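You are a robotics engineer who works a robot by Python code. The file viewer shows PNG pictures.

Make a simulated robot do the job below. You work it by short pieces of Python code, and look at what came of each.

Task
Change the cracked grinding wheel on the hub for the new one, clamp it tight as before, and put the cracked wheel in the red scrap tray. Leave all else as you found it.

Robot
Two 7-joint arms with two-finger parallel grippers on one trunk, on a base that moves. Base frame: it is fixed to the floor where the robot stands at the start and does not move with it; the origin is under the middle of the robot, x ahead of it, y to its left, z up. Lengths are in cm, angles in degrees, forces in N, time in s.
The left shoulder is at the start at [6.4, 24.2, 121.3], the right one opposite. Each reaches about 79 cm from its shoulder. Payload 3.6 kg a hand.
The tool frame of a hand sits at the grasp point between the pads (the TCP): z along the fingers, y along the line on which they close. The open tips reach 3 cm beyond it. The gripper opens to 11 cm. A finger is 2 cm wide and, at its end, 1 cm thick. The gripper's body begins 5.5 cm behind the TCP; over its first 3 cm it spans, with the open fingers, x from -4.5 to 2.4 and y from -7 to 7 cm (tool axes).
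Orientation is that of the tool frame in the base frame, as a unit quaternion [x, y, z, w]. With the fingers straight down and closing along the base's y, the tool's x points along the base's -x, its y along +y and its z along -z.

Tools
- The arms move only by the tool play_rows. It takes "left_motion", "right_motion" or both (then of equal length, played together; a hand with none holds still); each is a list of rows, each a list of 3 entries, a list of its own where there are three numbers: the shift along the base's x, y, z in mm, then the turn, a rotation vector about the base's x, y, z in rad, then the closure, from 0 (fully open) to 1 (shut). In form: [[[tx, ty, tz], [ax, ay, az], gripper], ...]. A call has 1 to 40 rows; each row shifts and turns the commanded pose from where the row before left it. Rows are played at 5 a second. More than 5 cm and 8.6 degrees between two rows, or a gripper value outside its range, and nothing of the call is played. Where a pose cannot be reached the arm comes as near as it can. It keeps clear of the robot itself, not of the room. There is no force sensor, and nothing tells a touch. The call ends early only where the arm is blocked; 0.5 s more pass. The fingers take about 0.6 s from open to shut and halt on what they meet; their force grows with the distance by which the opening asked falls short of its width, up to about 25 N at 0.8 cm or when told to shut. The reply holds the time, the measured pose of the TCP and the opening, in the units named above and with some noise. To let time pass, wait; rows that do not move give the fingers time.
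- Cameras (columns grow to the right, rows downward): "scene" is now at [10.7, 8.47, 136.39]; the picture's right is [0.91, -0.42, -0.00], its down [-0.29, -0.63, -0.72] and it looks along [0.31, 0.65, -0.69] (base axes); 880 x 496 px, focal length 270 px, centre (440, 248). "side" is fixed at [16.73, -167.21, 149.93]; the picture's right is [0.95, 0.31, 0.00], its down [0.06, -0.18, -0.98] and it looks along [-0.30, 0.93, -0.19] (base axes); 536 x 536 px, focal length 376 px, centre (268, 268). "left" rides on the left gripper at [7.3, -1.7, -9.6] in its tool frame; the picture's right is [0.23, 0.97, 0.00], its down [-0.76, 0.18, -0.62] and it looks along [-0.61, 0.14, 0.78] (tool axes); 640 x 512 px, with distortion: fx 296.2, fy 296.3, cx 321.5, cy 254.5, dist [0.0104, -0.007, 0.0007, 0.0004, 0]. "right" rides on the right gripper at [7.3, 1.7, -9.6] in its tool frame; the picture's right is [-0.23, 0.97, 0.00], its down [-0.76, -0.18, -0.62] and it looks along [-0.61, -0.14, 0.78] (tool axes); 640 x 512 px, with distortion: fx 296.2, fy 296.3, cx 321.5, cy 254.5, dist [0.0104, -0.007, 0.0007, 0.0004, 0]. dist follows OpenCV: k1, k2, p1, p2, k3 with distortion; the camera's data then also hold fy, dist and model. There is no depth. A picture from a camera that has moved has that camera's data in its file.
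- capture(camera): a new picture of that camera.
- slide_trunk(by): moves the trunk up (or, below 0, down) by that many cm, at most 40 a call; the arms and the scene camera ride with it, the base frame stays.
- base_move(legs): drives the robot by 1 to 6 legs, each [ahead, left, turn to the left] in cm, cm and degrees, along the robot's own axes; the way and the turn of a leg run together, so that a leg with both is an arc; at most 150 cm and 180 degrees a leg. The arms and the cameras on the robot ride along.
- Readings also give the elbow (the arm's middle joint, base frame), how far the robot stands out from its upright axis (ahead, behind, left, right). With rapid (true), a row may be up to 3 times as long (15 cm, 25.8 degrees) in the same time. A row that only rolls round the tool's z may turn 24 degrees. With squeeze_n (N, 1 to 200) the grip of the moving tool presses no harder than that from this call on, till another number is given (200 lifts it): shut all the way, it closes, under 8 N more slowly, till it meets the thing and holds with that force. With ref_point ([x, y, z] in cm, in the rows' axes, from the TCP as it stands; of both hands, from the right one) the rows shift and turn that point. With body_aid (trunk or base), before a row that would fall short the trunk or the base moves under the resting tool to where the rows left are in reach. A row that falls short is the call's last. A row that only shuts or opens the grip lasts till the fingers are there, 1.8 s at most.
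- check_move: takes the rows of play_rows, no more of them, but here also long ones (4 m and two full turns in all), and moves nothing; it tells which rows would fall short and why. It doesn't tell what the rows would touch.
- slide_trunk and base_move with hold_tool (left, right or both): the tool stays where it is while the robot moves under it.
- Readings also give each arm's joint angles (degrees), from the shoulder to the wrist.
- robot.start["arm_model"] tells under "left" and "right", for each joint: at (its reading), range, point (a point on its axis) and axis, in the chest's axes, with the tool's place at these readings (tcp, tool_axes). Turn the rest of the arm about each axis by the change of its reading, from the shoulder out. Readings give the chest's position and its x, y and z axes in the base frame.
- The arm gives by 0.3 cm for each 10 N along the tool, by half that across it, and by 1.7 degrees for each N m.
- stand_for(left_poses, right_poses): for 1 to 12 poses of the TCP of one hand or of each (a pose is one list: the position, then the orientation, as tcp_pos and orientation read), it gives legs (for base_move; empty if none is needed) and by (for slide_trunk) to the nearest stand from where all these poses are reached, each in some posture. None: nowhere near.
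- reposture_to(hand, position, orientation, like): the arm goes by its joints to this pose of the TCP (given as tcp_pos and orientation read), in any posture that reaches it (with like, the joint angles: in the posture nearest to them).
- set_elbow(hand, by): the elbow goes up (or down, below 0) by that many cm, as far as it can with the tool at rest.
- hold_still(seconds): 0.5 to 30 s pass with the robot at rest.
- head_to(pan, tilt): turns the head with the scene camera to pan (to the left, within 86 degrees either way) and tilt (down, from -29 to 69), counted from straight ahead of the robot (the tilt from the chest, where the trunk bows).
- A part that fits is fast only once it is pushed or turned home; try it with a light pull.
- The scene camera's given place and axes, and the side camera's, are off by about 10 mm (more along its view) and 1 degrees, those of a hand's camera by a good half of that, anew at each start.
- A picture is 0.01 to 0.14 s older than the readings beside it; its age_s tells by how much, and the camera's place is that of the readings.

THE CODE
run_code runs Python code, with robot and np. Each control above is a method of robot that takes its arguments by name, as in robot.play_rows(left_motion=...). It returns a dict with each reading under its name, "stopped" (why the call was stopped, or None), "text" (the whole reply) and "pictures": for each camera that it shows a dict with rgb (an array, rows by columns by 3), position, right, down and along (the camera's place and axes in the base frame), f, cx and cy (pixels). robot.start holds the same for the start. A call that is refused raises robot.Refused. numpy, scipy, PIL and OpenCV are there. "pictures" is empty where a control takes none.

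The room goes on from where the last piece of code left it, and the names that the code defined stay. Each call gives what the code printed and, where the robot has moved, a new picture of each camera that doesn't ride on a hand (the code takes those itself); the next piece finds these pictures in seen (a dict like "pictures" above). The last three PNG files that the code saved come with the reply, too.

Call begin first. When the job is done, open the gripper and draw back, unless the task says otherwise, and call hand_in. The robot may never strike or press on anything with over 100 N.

Request:
begin()

```text
The code runs in /workdir/runs/start0.
time_s: 0.0
left_tcp_pos: [29.18, 35.53, 112.17]
left_orientation: [0.0, 1.0, 0.0, 0.0]
left_grip_width: 11.0
left_joint angles: [54.2, 87.1, -22.7, 137.5, 159.6, -137.9, 104.4]
left_elbow: [10.45, 55.27, 121.44]
right_tcp_pos: [34.83, 0.04, 108.73]
right_orientation: [0.0, 1.0, 0.0, 0.0]
right_grip_width: 10.95
right_joint angles: [118.4, 13.4, -98.1, 113.4, 136.7, -95.0, 125.5]
right_elbow: [35.38, -28.15, 132.36]
trunk travel left (down, up): [-32.9, 43.4]
robot x, y, heading: [0.08, -0.02, 0.4]
stands out: [42.7, 28.2, 62.1, 34.5]
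chest position: [4.47, 0.01, 121.61]
chest axes: [[0.9924, 0.0, -0.1231], [0.0, 1.0, -0.0002], [0.1231, 0.0002, 0.9924]]
head pan, tilt: [65.0, 43.8]
at 0 s; pictures: scene, side
```

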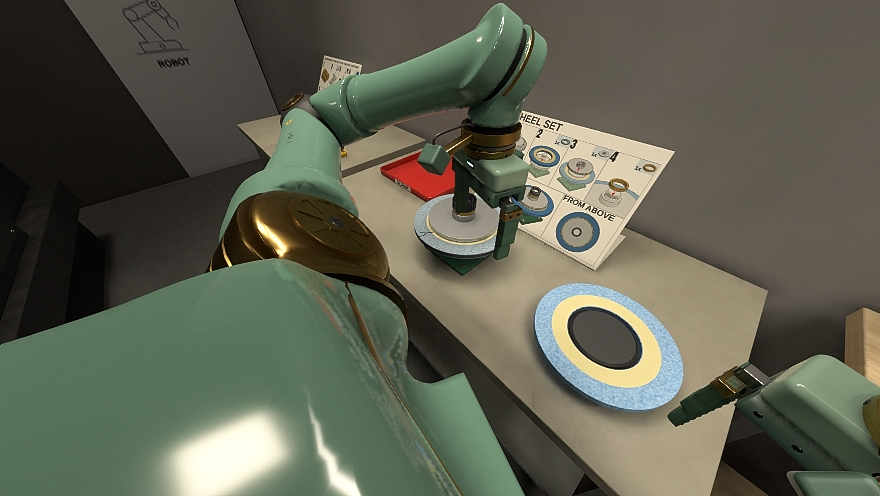

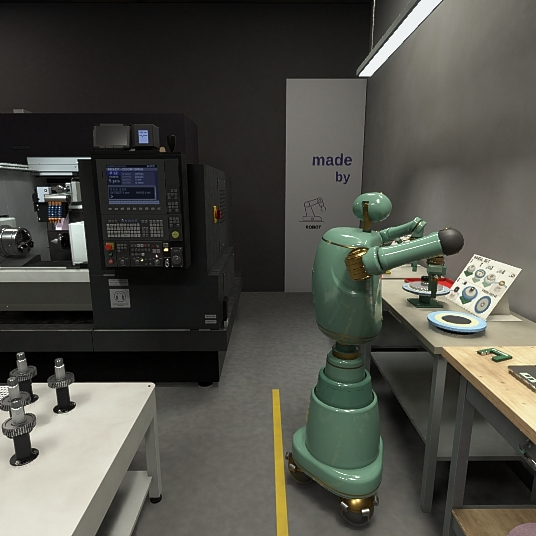

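```python
import numpy as np, cv2
from PIL import Image
print(robot.start.keys())
print(robot.start['arm_model'])
def save(p,name,scale=1):
    im=Image.fromarray(p['rgb'])
    if scale!=1: im=im.resize((int(im.width*scale),int(im.height*scale)),Image.LANCZOS)
    im.save(name)
for c in ['left','right','scene']:
    r=robot.capture(camera=c)
    p=r['pictures'][c]
    print({k:v for k,v in p.items() if k!='rgb'})
    save(p,c+'.png',2)
print(r['text'])
```

```text
dict_keys(['stopped', 'text', 'time_s', 'left_tcp_pos', 'left_orientation', 'left_grip_width', 'left_joint angles', 'left_elbow', 'right_tcp_pos', 'right_orientation', 'right_grip_width', 'right_joint angles', 'right_elbow', 'trunk travel left (down, up)', 'robot x, y, heading', 'stands out', 'chest position', 'chest axes', 'head pan, tilt', 'pictures', 'arm_model'])
{'left': {'at': [54.24, 87.09, -22.71, 137.48, 159.65, -137.86, 104.36], 'range': [[-66.0, 170.0], [-23.0, 147.0], [-147.0, 147.0], [2.0, 144.0], [-164.0, 164.0], [-164.0, 164.0], [-172.0, 172.0]], 'point': [[1.95, 17.35, 0.02], [1.95, 24.15, 0.03], [2.33, 33.5, -0.25], [5.72, 55.25, 0.63], [12.65, 50.27, 5.16], [23.33, 35.59, 12.51], [24.01, 35.59, 7.06]], 'axis': [[0.0, -1.0, -0.0002], [0.584, -0.0001, 0.8117], [-0.0412, -0.9987, 0.0295], [0.5223, -0.0467, -0.8515], [-0.5452, 0.7495, -0.3755], [-0.8942, 0.2139, 0.3933], [-0.1229, -0.0003, 0.9924]], 'slides': [False, False, False, False, False, False, False], 'tcp': [25.67, 35.6, -6.34], 'tool_axes': [[-0.9924, -0.0009, -0.1229], [-0.0009, 1.0, 0.0002], [0.1229, 0.0003, -0.9924]]}, 'right': {'at': [118.37, 13.37, -98.1, 113.4, 136.67, -95.02, 125.47], 'range': [[-66.0, 170.0], [-23.0, 147.0], [-147.0, 147.0], [2.0, 144.0], [-164.0, 164.0], [-164.0, 164.0], [-172.0, 172.0]], 'point': [[1.95, -17.39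, 0.02], [1.95, -24.19, 0.02], [9.96, -26.36, 4.35], [29.43, -28.6, 14.4], [31.17, -19.11, 13.81], [29.34, 0.0, 9.94], [30.02, 0.0, 4.48]], 'axis': [[0.0, -1.0, -0.0002], [0.4755, 0.0002, -0.8797], [0.8559, -0.2314, 0.4625], [-0.442, 0.1369, 0.8865], [-0.0936, 0.9759, -0.1973], [0.7617, 0.503, -0.4084], [0.1243, 0.0004, -0.9922]], 'slides': [False, False, False, False, False, False, False], 'tcp': [31.7, 0.0, -8.91], 'tool_axes': [[-0.9922, -0.0004, -0.1243], [-0.0004, 1.0, 0.0003], [0.1243, 0.0004, -0.9922]]}}
{'position': array([ 21.93,  34.09, 121.68]), 'right': array([-0.227 ,  0.9739, -0.0013]), 'down': array([0.7625, 0.1785, 0.6218]), 'along': array([ 0.6058,  0.1402, -0.7831]), 'f': 296.2, 'cx': 321.5, 'cy': 254.5, 'fy': 296.3, 'dist': array([ 0.0104, -0.007 ,  0.0007,  0.0004,  0.    ]), 'model': 'radial', 'age_s': 0.077}
{'position': array([ 27.68,   1.73, 118.5 ]), 'right': array([ 2.269e-01,  9.739e-01, -9.000e-04]), 'down': array([ 0.7616, -0.1769,  0.6234]), 'along': array([ 0.607 , -0.1421, -0.7819]), 'f': 296.2, 'cx': 321.5, 'cy': 254.5, 'fy': 296.3, 'dist': array([ 0.0104, -0.007 ,  0.0007,  0.0004,  0.    ]), 'model': 'radial', 'age_s': 0.076}
{'position': array([ 10.7 ,   8.47, 136.39]), 'right': array([ 9.060e-01, -4.233e-01, -3.000e-04]), 'down': array([-0.2931, -0.6269, -0.7219]), 'along': array([ 0.3054,  0.6541, -0.692 ]), 'f': 269.5, 'cx': 440.0, 'cy': 248.0, 'age_s': 0.093}
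taken
at 0 s; pictures: left.png, right.png, scene.png
```

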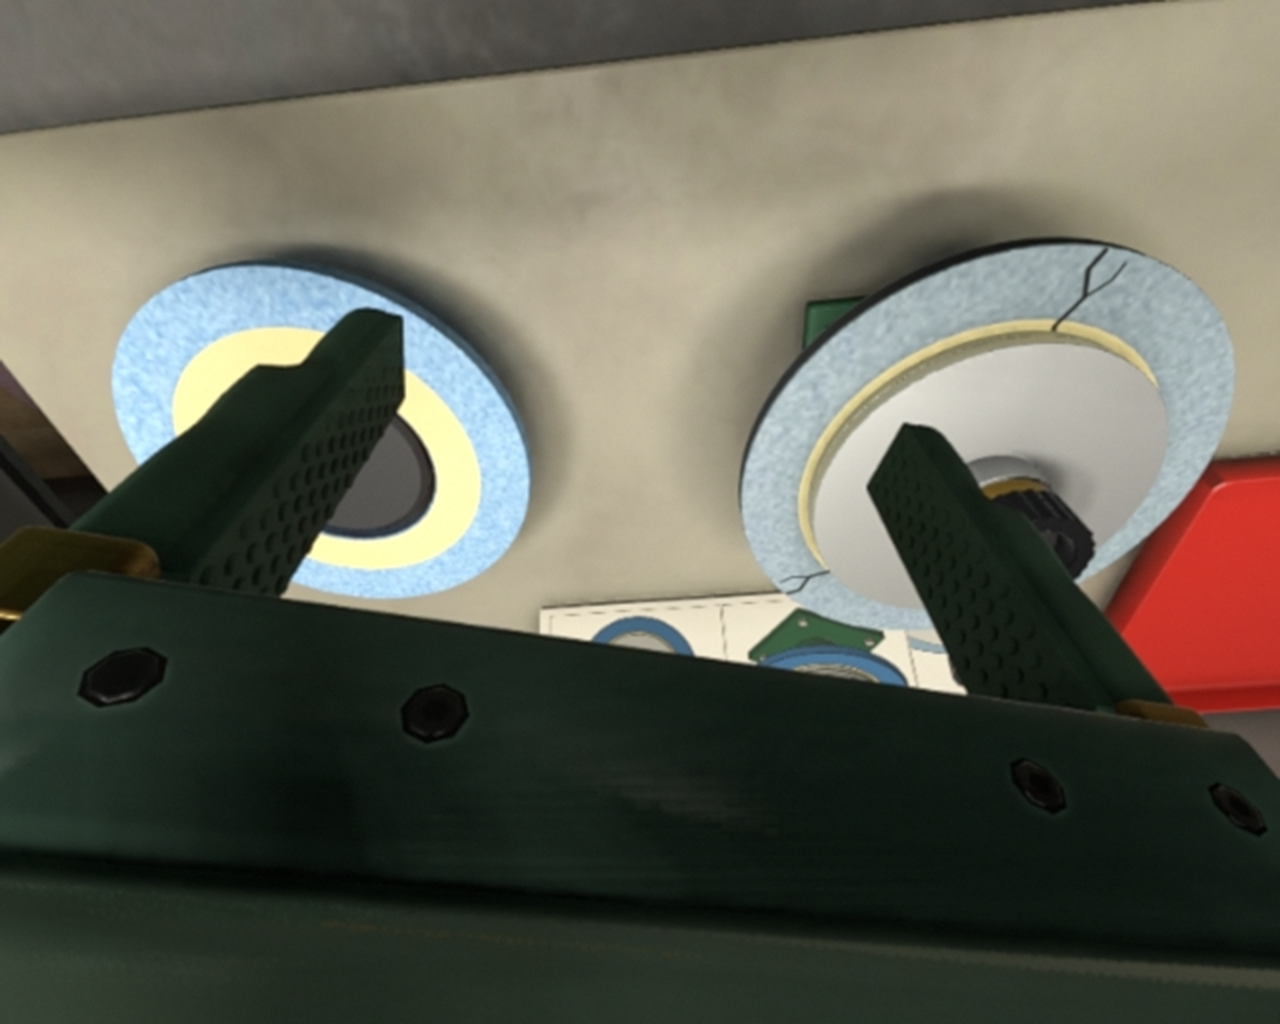

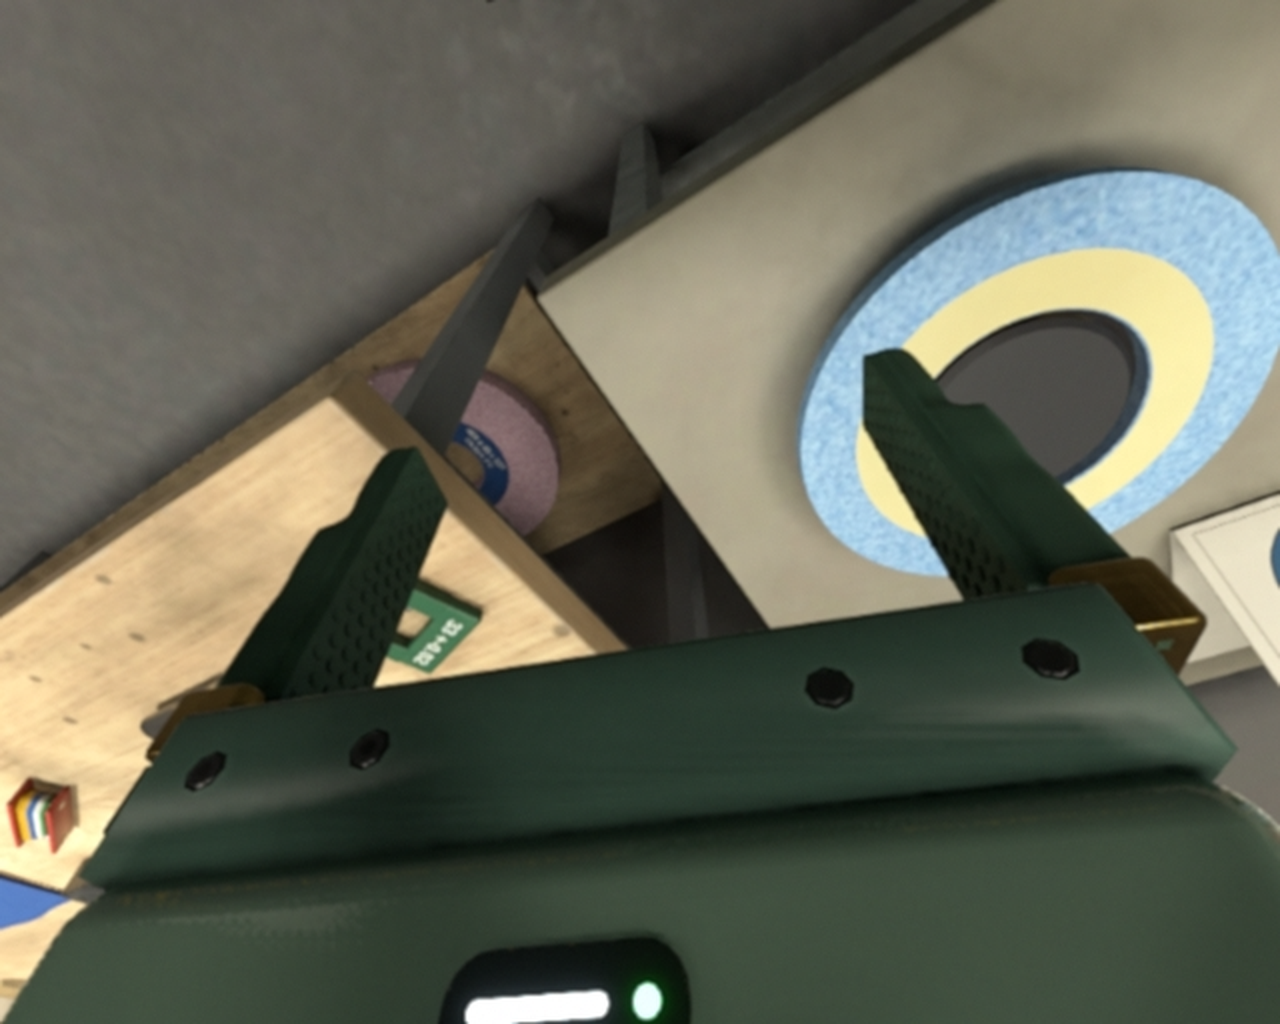

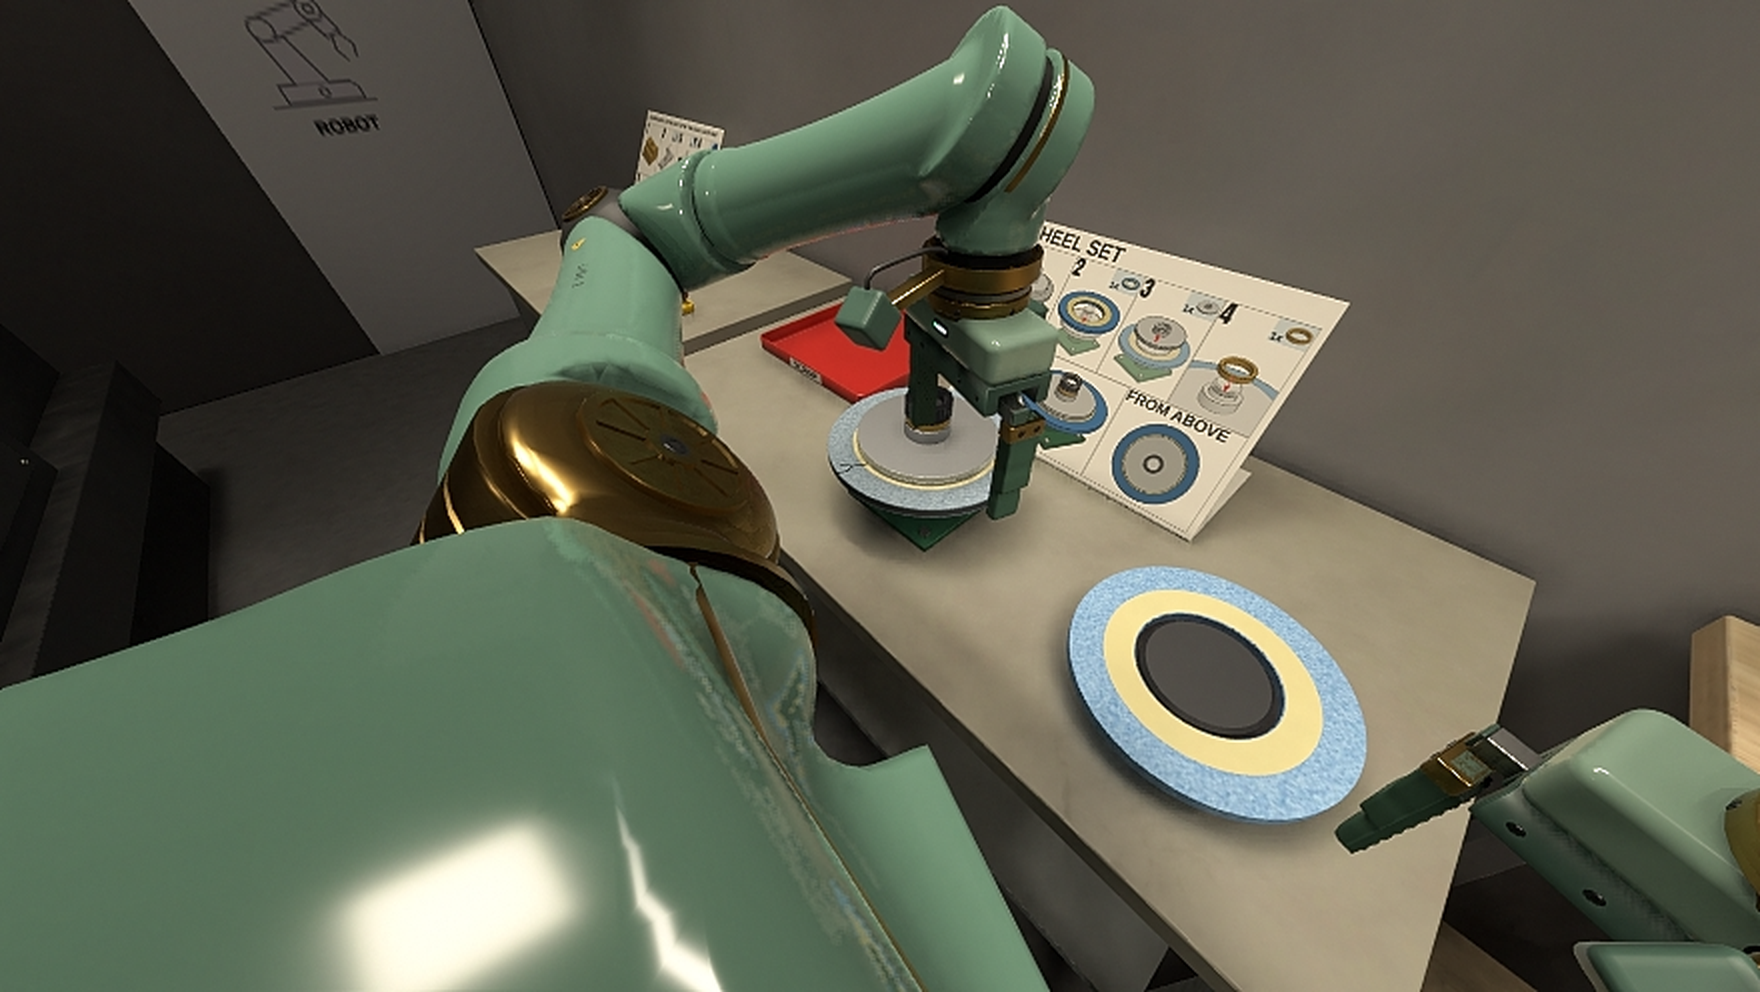

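```python
from scipy.spatial.transform import Rotation as Rot
def ray(p,u,v):
    if 'dist' in p and p.get('dist') is not None:
        K=np.array([[p['f'],0,p['cx']],[0,p.get('fy',p['f']),p['cy']],[0,0,1]])
        x,y=cv2.undistortPoints(np.array([[[u,v]]],float),K,np.array(p['dist']))[0,0]
    else:
        x=(u-p['cx'])/p['f']; y=(v-p['cy'])/p['f']
    d=x*np.array(p['right'])+y*np.array(p['down'])+np.array(p['along'])
    return np.array(p['position'],float),d/np.linalg.norm(d)
def onz(p,u,v,z):
    o,d=ray(p,u,v); return o+d*(z-o[2])/d[2]
def tri(obs):
    A=np.zeros((3,3));b=np.zeros(3);R=[]
    for p,u,v in obs:
        o,d=ray(p,u,v);M=np.eye(3)-np.outer(d,d);A+=M;b+=M@o;R.append((o,M))
    X=np.linalg.solve(A,b)
    return X,[round(float(np.linalg.norm(M@(X-o))),2) for o,M in R]
def proj(p,X):
    X=np.atleast_2d(np.array(X,float))-np.array(p['position'])
    c=np.stack([X@np.array(p['right']),X@np.array(p['down']),X@np.array(p['along'])],1)
    if 'dist' in p and p.get('dist') is not None:
        K=np.array([[p['f'],0,p['cx']],[0,p.get('fy',p['f']),p['cy']],[0,0,1]])
        return cv2.projectPoints(c,np.zeros(3),np.zeros(3),K,np.array(p['dist']))[0][:,0]
    return np.stack([c[:,0]/c[:,2]*p['f']+p['cx'],c[:,1]/c[:,2]*p['f']+p['cy']],1)
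def cap(c):
    return robot.capture(camera=c)['pictures'][c]
L0=cap('left');R0=cap('right');S0=cap('scene');D0=cap('side')
np.set_printoptions(precision=2,suppress=True)
print('card corner',tri([(L0,541/2,607/2),(R0,1171/2,530/2),(S0,1190/2,541/2)]))
print('crack',tri([(L0,1056/2,328/2),(S0,866/2,464/2)]))
for z in [85,86,87,88]:
    print(z,[onz(L0,0,67,z),onz(L0,615,0,z),onz(R0,270,148,z),onz(S0,767,290,z),onz(S0,465,490/2,z),onz(S0,381,171,z),onz(S0,428,201,z)])
save(D0,'side.png',2)
```

```text
card corner (array([65.84, 33.95, 83.76]), [0.67, 0.39, 0.9])
crack (array([28.36, 52.8 , 96.47]), [1.23, 1.23])
85 [array([33.41,  1.86, 85.  ]), array([14.22, 60.57, 85.  ]), array([37.47, -6.52, 85.  ]), array([97.47, 11.2 , 85.  ]), array([40.21, 55.19, 85.  ]), array([ 30.89, 106.44,  85.  ]), array([39.4 , 79.49, 85.  ])]
86 [array([33.09,  2.74, 86.  ]), array([14.43, 59.85, 86.  ]), array([37.18, -6.28, 86.  ]), array([95.78, 11.15, 86.  ]), array([39.63, 54.28, 86.  ]), array([ 30.5 , 104.53,  86.  ]), array([38.84, 78.1 , 86.  ])]
87 [array([32.78,  3.62, 87.  ]), array([14.64, 59.13, 87.  ]), array([36.89, -6.03, 87.  ]), array([94.1, 11.1, 87. ]), array([39.06, 53.37, 87.  ]), array([ 30.1 , 102.63,  87.  ]), array([38.29, 76.72, 87.  ])]
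88 [array([32.47,  4.5 , 88.  ]), array([14.85, 58.41, 88.  ]), array([36.6 , -5.79, 88.  ]), array([92.41, 11.04, 88.  ]), array([38.48, 52.46, 88.  ]), array([ 29.71, 100.72,  88.  ]), array([37.73, 75.34, 88.  ])]
at 0 s; pictures: side.png
```

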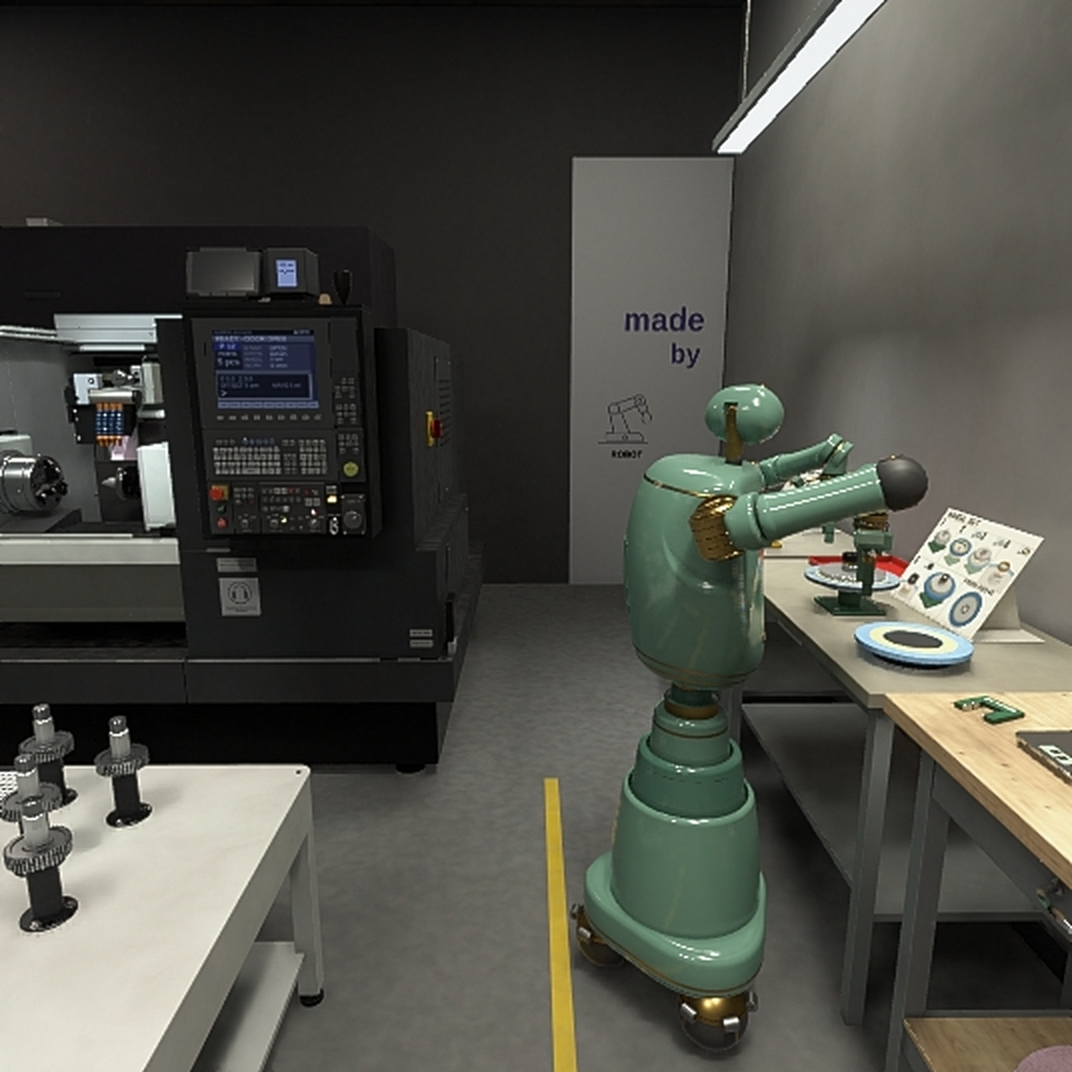

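```python
r=robot.slide_trunk(by=12);print(r['text'])
r=robot.base_move(legs=[[0,0,18],[0,40,0]]);print(r['text'])
r=robot.head_to(pan=0,tilt=45);print(r['text'])
```

```text
time_s: 2.0
left_tcp_pos: [29.22, 35.64, 123.94]
left_orientation: [0.0, 1.0, 0.0, -0.001]
left_grip_width: 11.0
left_joint angles: [73.6, 83.1, -47.9, 132.5, 157.7, -139.1, 104.3]
left_elbow: [10.01, 54.74, 133.11]
right_tcp_pos: [34.84, 0.11, 120.61]
right_orientation: [0.0, 1.0, 0.0, 0.0]
right_grip_width: 10.95
right_joint angles: [123.9, 10.6, -109.8, 108.2, 140.3, -82.4, 110.9]
right_elbow: [30.92, -27.22, 148.73]
trunk travel left (down, up): [-44.9, 31.4]
robot x, y, heading: [0.08, -0.02, 0.4]
stands out: [40.5, 28.2, 61.8, 33.6]
chest position: [1.81, 0.08, 133.36]
chest axes: [[0.9988, 0.0, -0.0486], [0.0, 1.0, -0.0003], [0.0486, 0.0003, 0.9988]]
head pan, tilt: [65.0, 43.8]
time_s: 6.4
left_tcp_pos: [4.75, 80.55, 124.1]
left_orientation: [-0.155, 0.988, 0.0, 0.0]
left_grip_width: 11.0
left_joint angles: [73.7, 83.1, -47.9, 132.5, 157.9, -139.2, 104.4]
left_elbow: [-19.73, 93.38, 133.34]
right_tcp_pos: [21.02, 48.44, 120.71]
right_orientation: [-0.155, 0.988, 0.0, -0.001]
right_grip_width: 10.95
right_joint angles: [123.9, 10.7, -109.8, 108.3, 140.3, -82.4, 110.9]
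right_elbow: [25.72, 21.26, 148.63]
trunk travel left (down, up): [-44.8, 31.5]
robot x, y, heading: [-12.27, 38.0, 17.9]
stands out: [40.4, 29.3, 61.8, 33.7]
chest position: [-10.47, 38.33, 133.35]
chest axes: [[0.9512, 0.3048, -0.0482], [-0.3051, 0.9523, 0.0003], [0.046, 0.0144, 0.9988]]
head pan, tilt: [65.0, 43.8]
time_s: 8.2
left_tcp_pos: [4.74, 80.59, 124.09]
left_orientation: [-0.155, 0.988, 0.0, 0.0]
left_grip_width: 11.0
left_joint angles: [73.7, 83.1, -47.9, 132.5, 157.9, -139.2, 104.4]
left_elbow: [-19.73, 93.38, 133.34]
right_tcp_pos: [21.01, 48.47, 120.71]
right_orientation: [-0.155, 0.988, 0.0, -0.001]
right_grip_width: 10.95
right_joint angles: [123.9, 10.7, -109.8, 108.3, 140.3, -82.4, 110.9]
right_elbow: [25.72, 21.26, 148.63]
trunk travel left (down, up): [-44.8, 31.5]
robot x, y, heading: [-12.26, 37.98, 17.9]
stands out: [40.4, 29.3, 61.8, 33.6]
chest position: [-10.48, 38.37, 133.35]
chest axes: [[0.9512, 0.3048, -0.0482], [-0.3051, 0.9523, -0.0002], [0.0459, 0.0149, 0.9988]]
head pan, tilt: [0.0, 45.0]
at 8 s; pictures: scene, side
```

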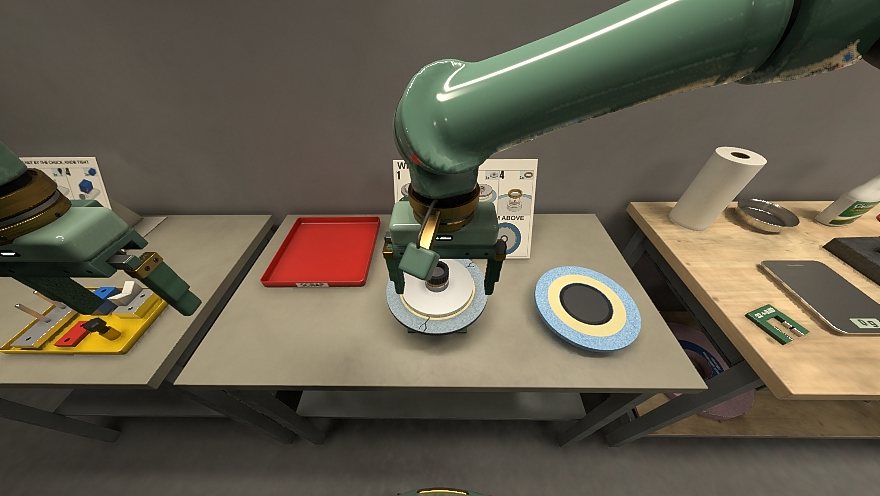

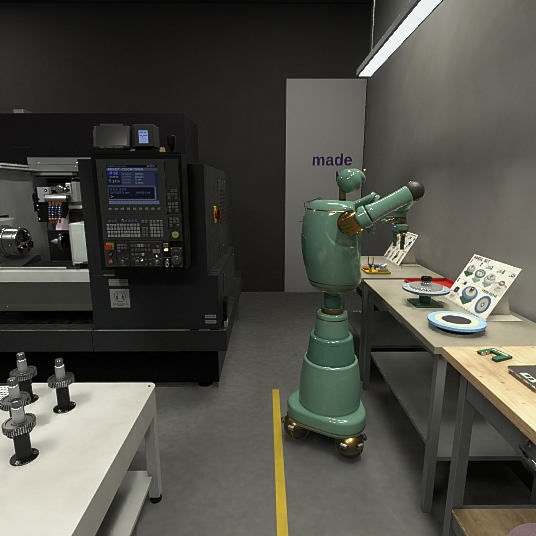

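```python
H=np.radians(17.9); O=np.array([-12.26,37.98,0])
RB=Rot.from_euler('z',H); RBm=RB.as_matrix()
def W(p): return O+RBm@np.array(p,float)      # bench frame -> base
def B(p): return (np.array(p,float)-O)@RBm     # base -> bench
last=r
G={'left':0.0,'right':0.0}
def upd(r):
    global last
    if 'left_tcp_pos' in r: last=r
    return r
def pose(h):
    return np.array(last[h+'_tcp_pos'],float),Rot.from_quat(last[h+'_orientation'])
def poseB(h):
    p,R=pose(h); return B(p),RB.inv()*R
def status(r=None,hands=('left','right')):
    r=r or last
    for h in hands:
        p,R=poseB(h); M=R.as_matrix()
        print(h,'B',p,'x',M[:,0],'y',M[:,1],'z',M[:,2],'w',r[h+'_grip_width'],'J',r[h+'_joint angles'],'elb',B(r[h+'_elbow']))
    print('t',r['time_s'],'stopped',r['stopped'],'chest',B(r['chest position']))
DOWN=Rot.from_quat([0,1,0,0])
def down(yaw=0,pitch=0):
    # bench frame; pitch>0 tips the fingers forward (along the yawed direction)
    return Rot.from_euler('z',yaw,degrees=True)*Rot.from_euler('y',-pitch,degrees=True)*DOWN
def mkrows(p0,R0,p1,R1,g,step=3.0,astep=7.0,n=None):
    dp=p1-p0; rv=(R1*R0.inv()).as_rotvec()
    if n is None: n=max(1,int(np.ceil(max(np.linalg.norm(dp)/step,np.degrees(np.linalg.norm(rv))/astep))))
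    return [[list(map(float,dp/n*10)),list(map(float,rv/n)),float(g)] for i in range(n)]
def play(h,rows,**kw):
    r=None
    for i in range(0,len(rows),40):
        r=upd(robot.play_rows(**{h+'_motion':rows[i:i+40]},**kw))
        G[h]=rows[min(i+39,len(rows)-1)][2]
        if r['stopped']: print('STOPPED',r['stopped']); break
    return r
def go(h,p=None,R=None,g=None,step=3.0,astep=7.0,**kw):
    p0,R0=pose(h)
    p1=p0 if p is None else W(p); R1=R0 if R is None else RB*R
    return play(h,mkrows(p0,R0,p1,R1,G[h] if g is None else g,step,astep),**kw)
def rel(h,d=(0,0,0),rv=(0,0,0),g=None,step=3.0,astep=7.0,**kw):
    dp=RBm@np.array(d,float); R1=Rot.from_rotvec(RBm@np.radians(rv))
    return play(h,mkrows(np.zeros(3),Rot.identity(),dp,R1,G[h] if g is None else g,step,astep),**kw)
def grip(h,g,**kw):
    return play(h,[[[0,0,0],[0,0,0],float(g)]],**kw)
def chk(h,p,R):
    p0,R0=pose(h)
    rows=mkrows(p0,R0,W(p),RB*R,G[h],4.5,8)
    return robot.check_move(**{h+'_motion':rows[:40]})['text']
def crop(p,box,name,scale=4):
    im=Image.fromarray(p['rgb']).crop(box); im=im.resize((int(im.width*scale),int(im.height*scale)),Image.BICUBIC); im.save(name)
status()
go('right',[35,-28,121],down(0));status()
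S1=cap('scene');crop(S1,(360,140,560,350),'a.png',6)
```

```text
left B [ 29.27  35.32 124.09] x [-1.  0.  0.] y [0. 1. 0.] z [ 0.  0. -1.] w 11.0 J [73.7, 83.1, -47.9, 132.5, 157.9, -139.2, 104.4] elb [  9.92  55.01 133.34]
right B [ 34.88  -0.24 120.71] x [-1.  0.  0.] y [0. 1. 0.] z [-0.  0. -1.] w 10.95 J [123.9, 10.7, -109.8, 108.3, 140.3, -82.4, 110.9] elb [ 31.   -27.58 148.63]
t 8.2 stopped None chest [  1.81  -0.18 133.35]
left B [ 29.33  35.39 124.14] x [-1.  0.  0.] y [0. 1. 0.] z [ 0.  0. -1.] w 11.0 J [73.7, 83.1, -47.9, 132.5, 157.9, -139.2, 104.4] elb [  9.92  55.01 133.34]
right B [ 35.04 -27.82 121.09] x [-1.  0.  0.] y [0. 1. 0.] z [-0.  0. -1.] w 10.95 J [132.2, 62.3, -121.9, 126.6, 137.0, -99.9, 89.0] elb [ 17.61 -51.05 142.76]
t 10.8 stopped None chest [  1.84  -0.34 133.34]
at 11 s; pictures: scene, side, a.png
```

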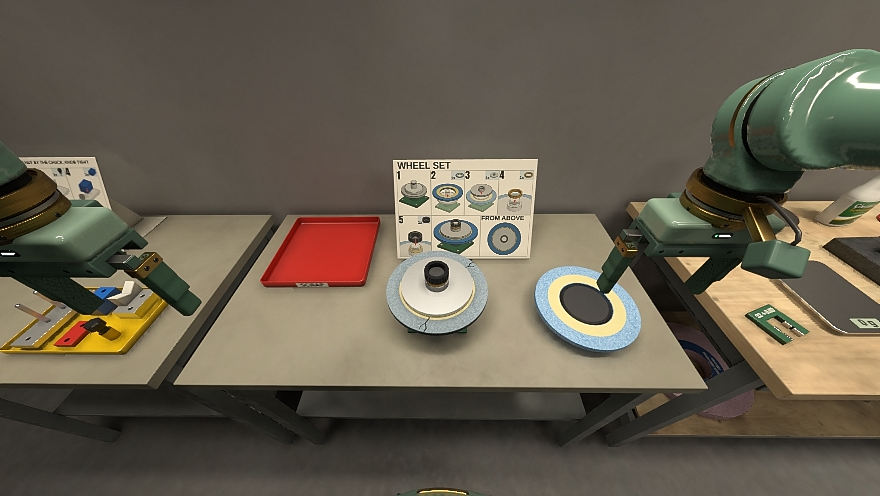

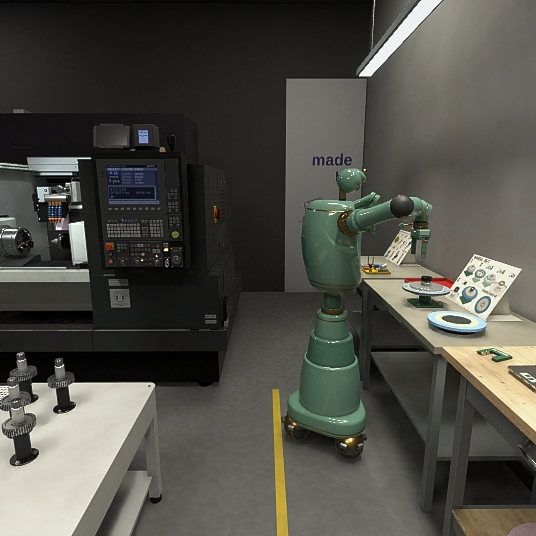

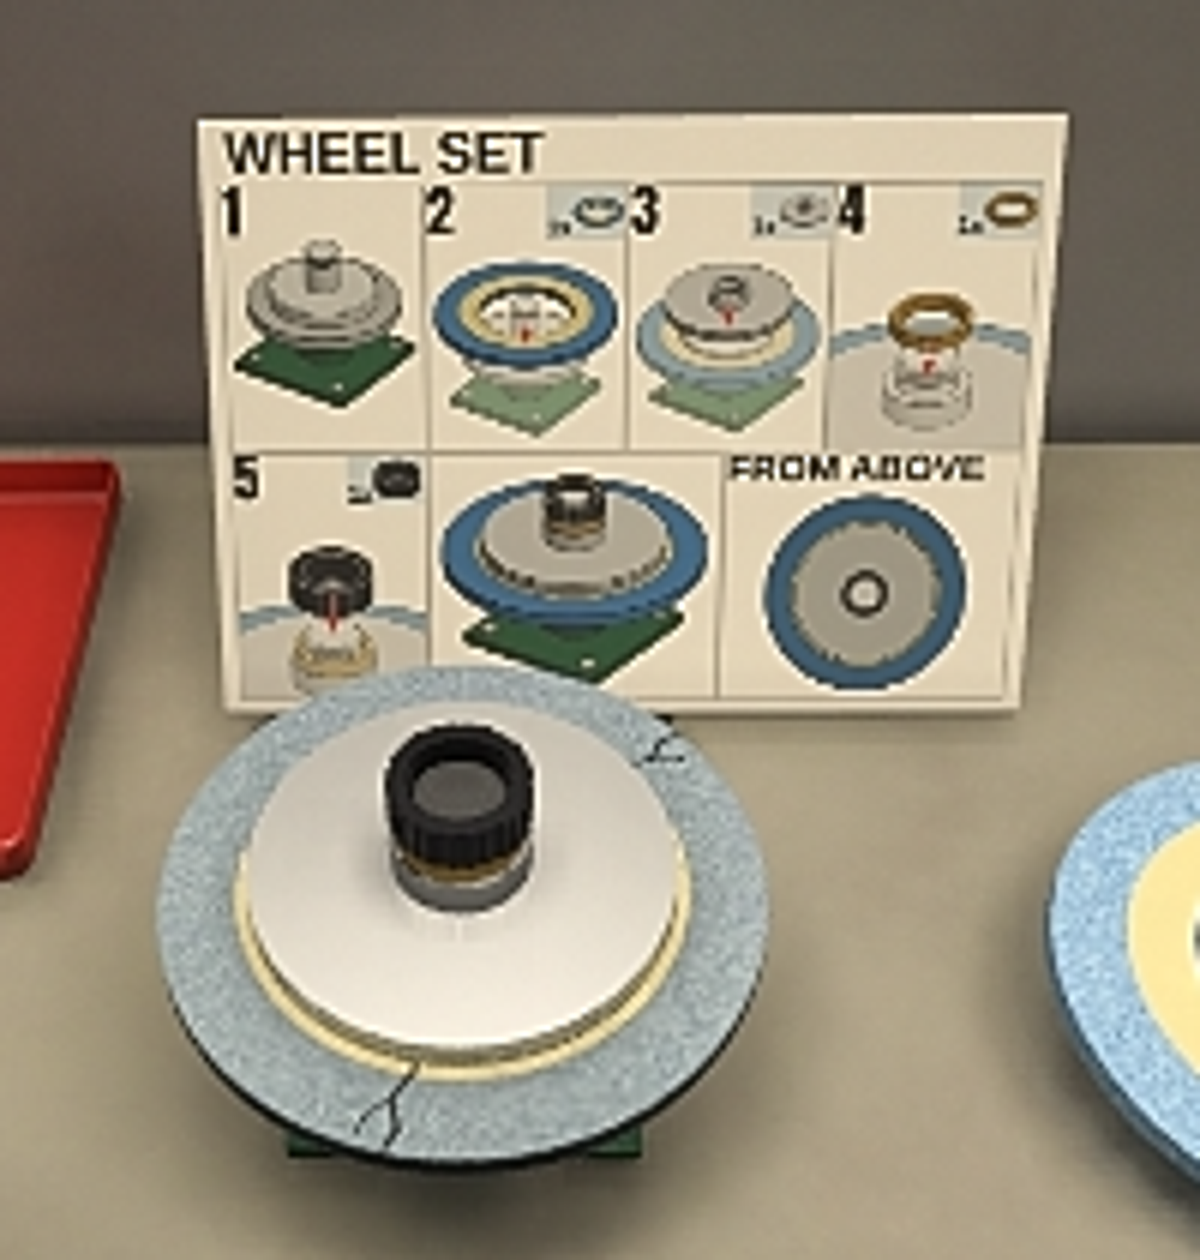

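```python
X,e=tri([(S1,436.7,268.7),(L0,1050/2,543/2)]);print('nut top',B(X),e)
X,e=tri([(S1,360+416/6,140+1066/6),(L0,1056/2,328/2),(S0,866/2,464/2)]);print('crack',B(X),e)
print('card top',[B(onz(S1,u,v,108)) for u,v in [(393,160),(538,159)]])
for z in [84,85]:
    print([B(onz(S1,u,v,z)) for u,v in [(174,384),(707,389),(596,214),(288,215),(397,259),(530,258)]])
print(B(onz(S1,586,303,89)))
go('right',[45,-8,116],down(0));status(hands=['right'])
V1=cap('right');save(V1,'a.png',2)
```

```text
nut top [ 48.97   0.48 104.52] [0.8, 0.8]
crack [43.46  2.01 95.95] [0.09, 1.21, 1.26]
card top [array([ 91.77,  14.35, 108.  ]), array([ 92.4 , -31.25, 108.  ])]
[array([33.81, 59.25, 84.  ]), array([ 32.58, -59.34,  84.  ]), array([ 95.25, -60.56,  84.  ]), array([94.76, 57.94, 84.  ]), array([71.76, 13.57, 84.  ]), array([ 72.15, -29.58,  84.  ])]
[array([33.48, 58.32, 85.  ]), array([ 32.27, -58.42,  85.  ]), array([ 93.96, -59.62,  85.  ]), array([93.48, 57.04, 85.  ]), array([70.84, 13.36, 85.  ]), array([ 71.22, -29.13,  85.  ])]
[ 51.65 -37.98  89.  ]
right B [ 44.96  -8.3  116.11] x [-1.  0.  0.] y [0. 1. 0.] z [-0.  0. -1.] w 10.95 J [113.8, 20.7, -114.4, 96.5, 133.4, -85.8, 93.5] elb [ 32.39 -33.   142.95]
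t 13.0 stopped None chest [  1.86  -0.34 133.4 ]
at 13 s; pictures: scene, side, a.png
```

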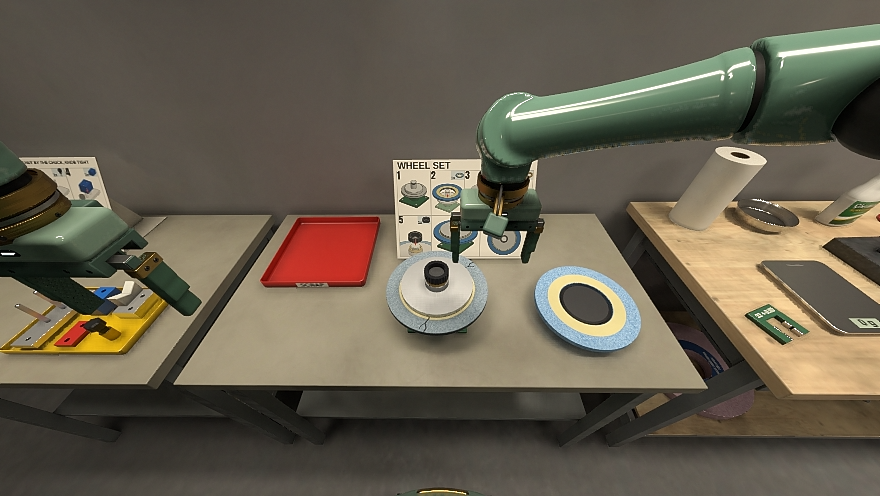

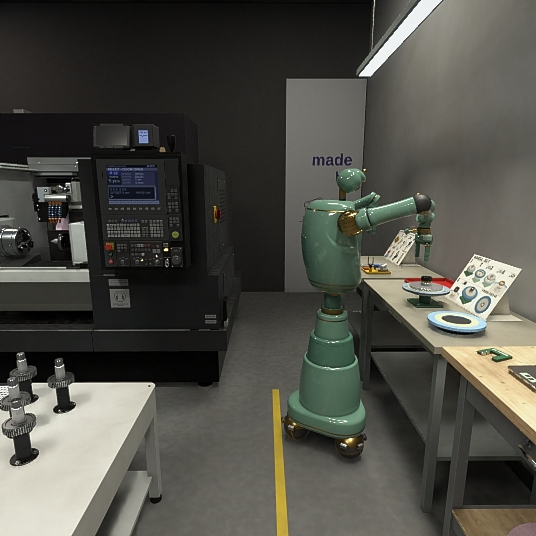

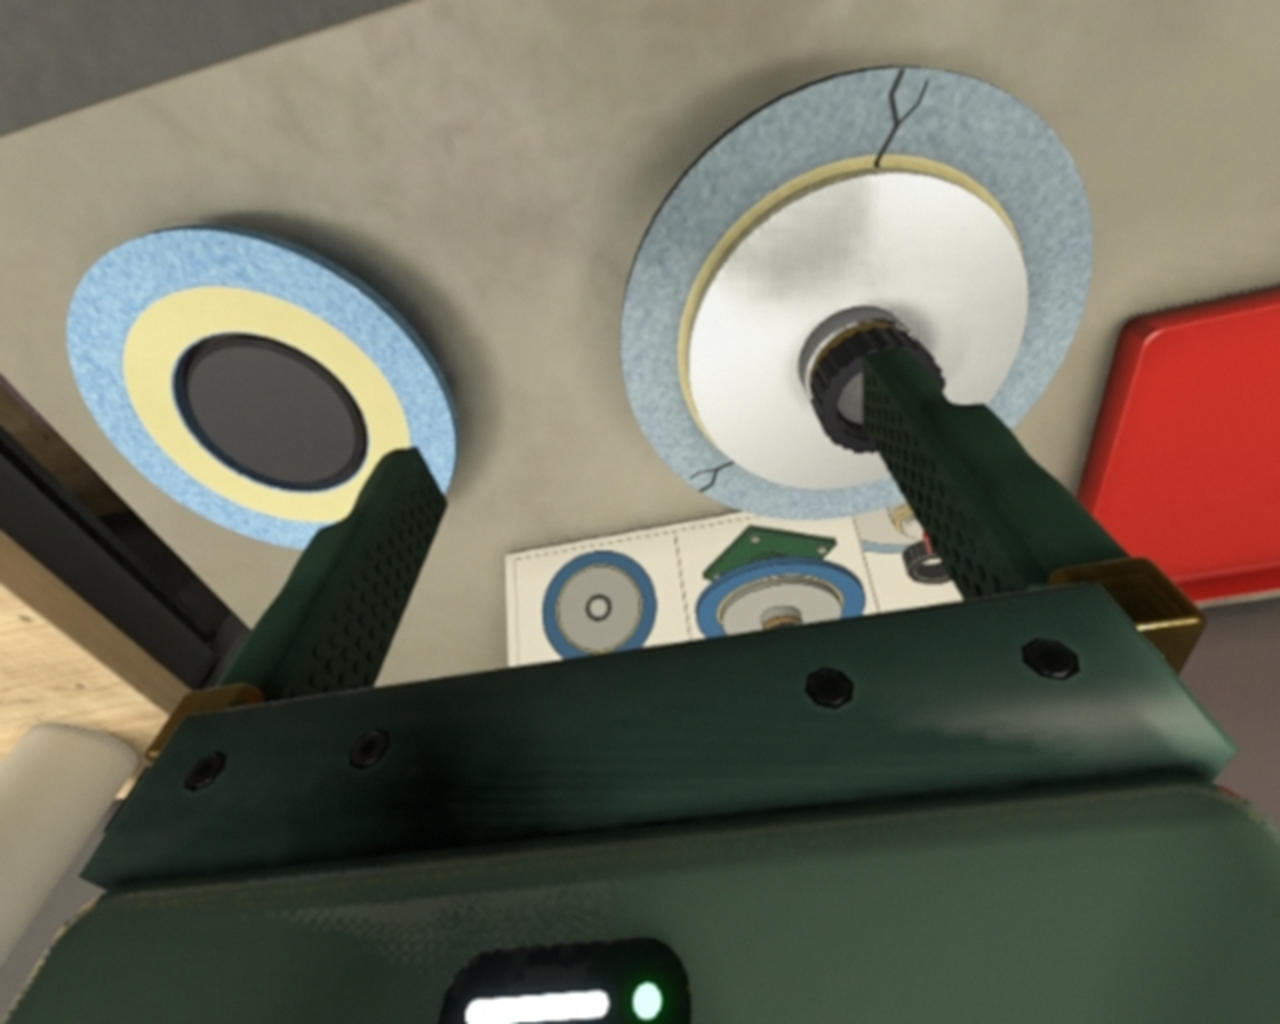

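```python
views={}
def view(name,h='right',sv=None):
    r=upd(robot.hold_still(seconds=0.5))
    p=cap(h); p['tcp']=pose(h); p['hand']=h; views[name]=p
    if sv: save(p,sv,2)
    return p
go('right',[50,0,112],down(0));status(hands=['right']);view('r0',sv='a.png')
go('right',[50,0,112],down(70));status(hands=['right']);view('r70',sv='b.png')
go('right',[50,0,112],down(-70));status(hands=['right']);view('r-70',sv='c.png')
```

```text
right B [ 50.04   0.04 111.69] x [-1.   -0.01 -0.  ] y [-0.01  1.   -0.  ] z [ 0. -0. -1.] w 10.95 J [103.7, 2.8, -112.8, 70.5, 133.8, -87.4, 88.0] elb [ 34.58 -23.09 137.88]
t 14.3 stopped None chest [  1.83  -0.07 133.35]
right B [ 50.01  -0.05 112.15] x [-0.34 -0.94 -0.  ] y [-0.94  0.34  0.  ] z [ 0.  0. -1.] w 10.95 J [96.9, 5.2, -100.4, 70.8, 127.4, -98.5, 24.7] elb [ 35.26 -24.2  134.79]
t 17.2 stopped None chest [  1.83  -0.11 133.15]
right B [ 50.05   0.22 111.97] x [-0.34  0.94 -0.  ] y [ 0.94  0.34 -0.  ] z [ 0. -0. -1.] w 10.95 J [110.1, -0.6, -123.6, 70.3, 142.2, -78.7, 151.5] elb [ 34.2  -21.93 140.95]
t 22.1 stopped None chest [  1.77  -0.3  133.44]
at 23 s; pictures: scene, side, a.png, b.png, c.png
```

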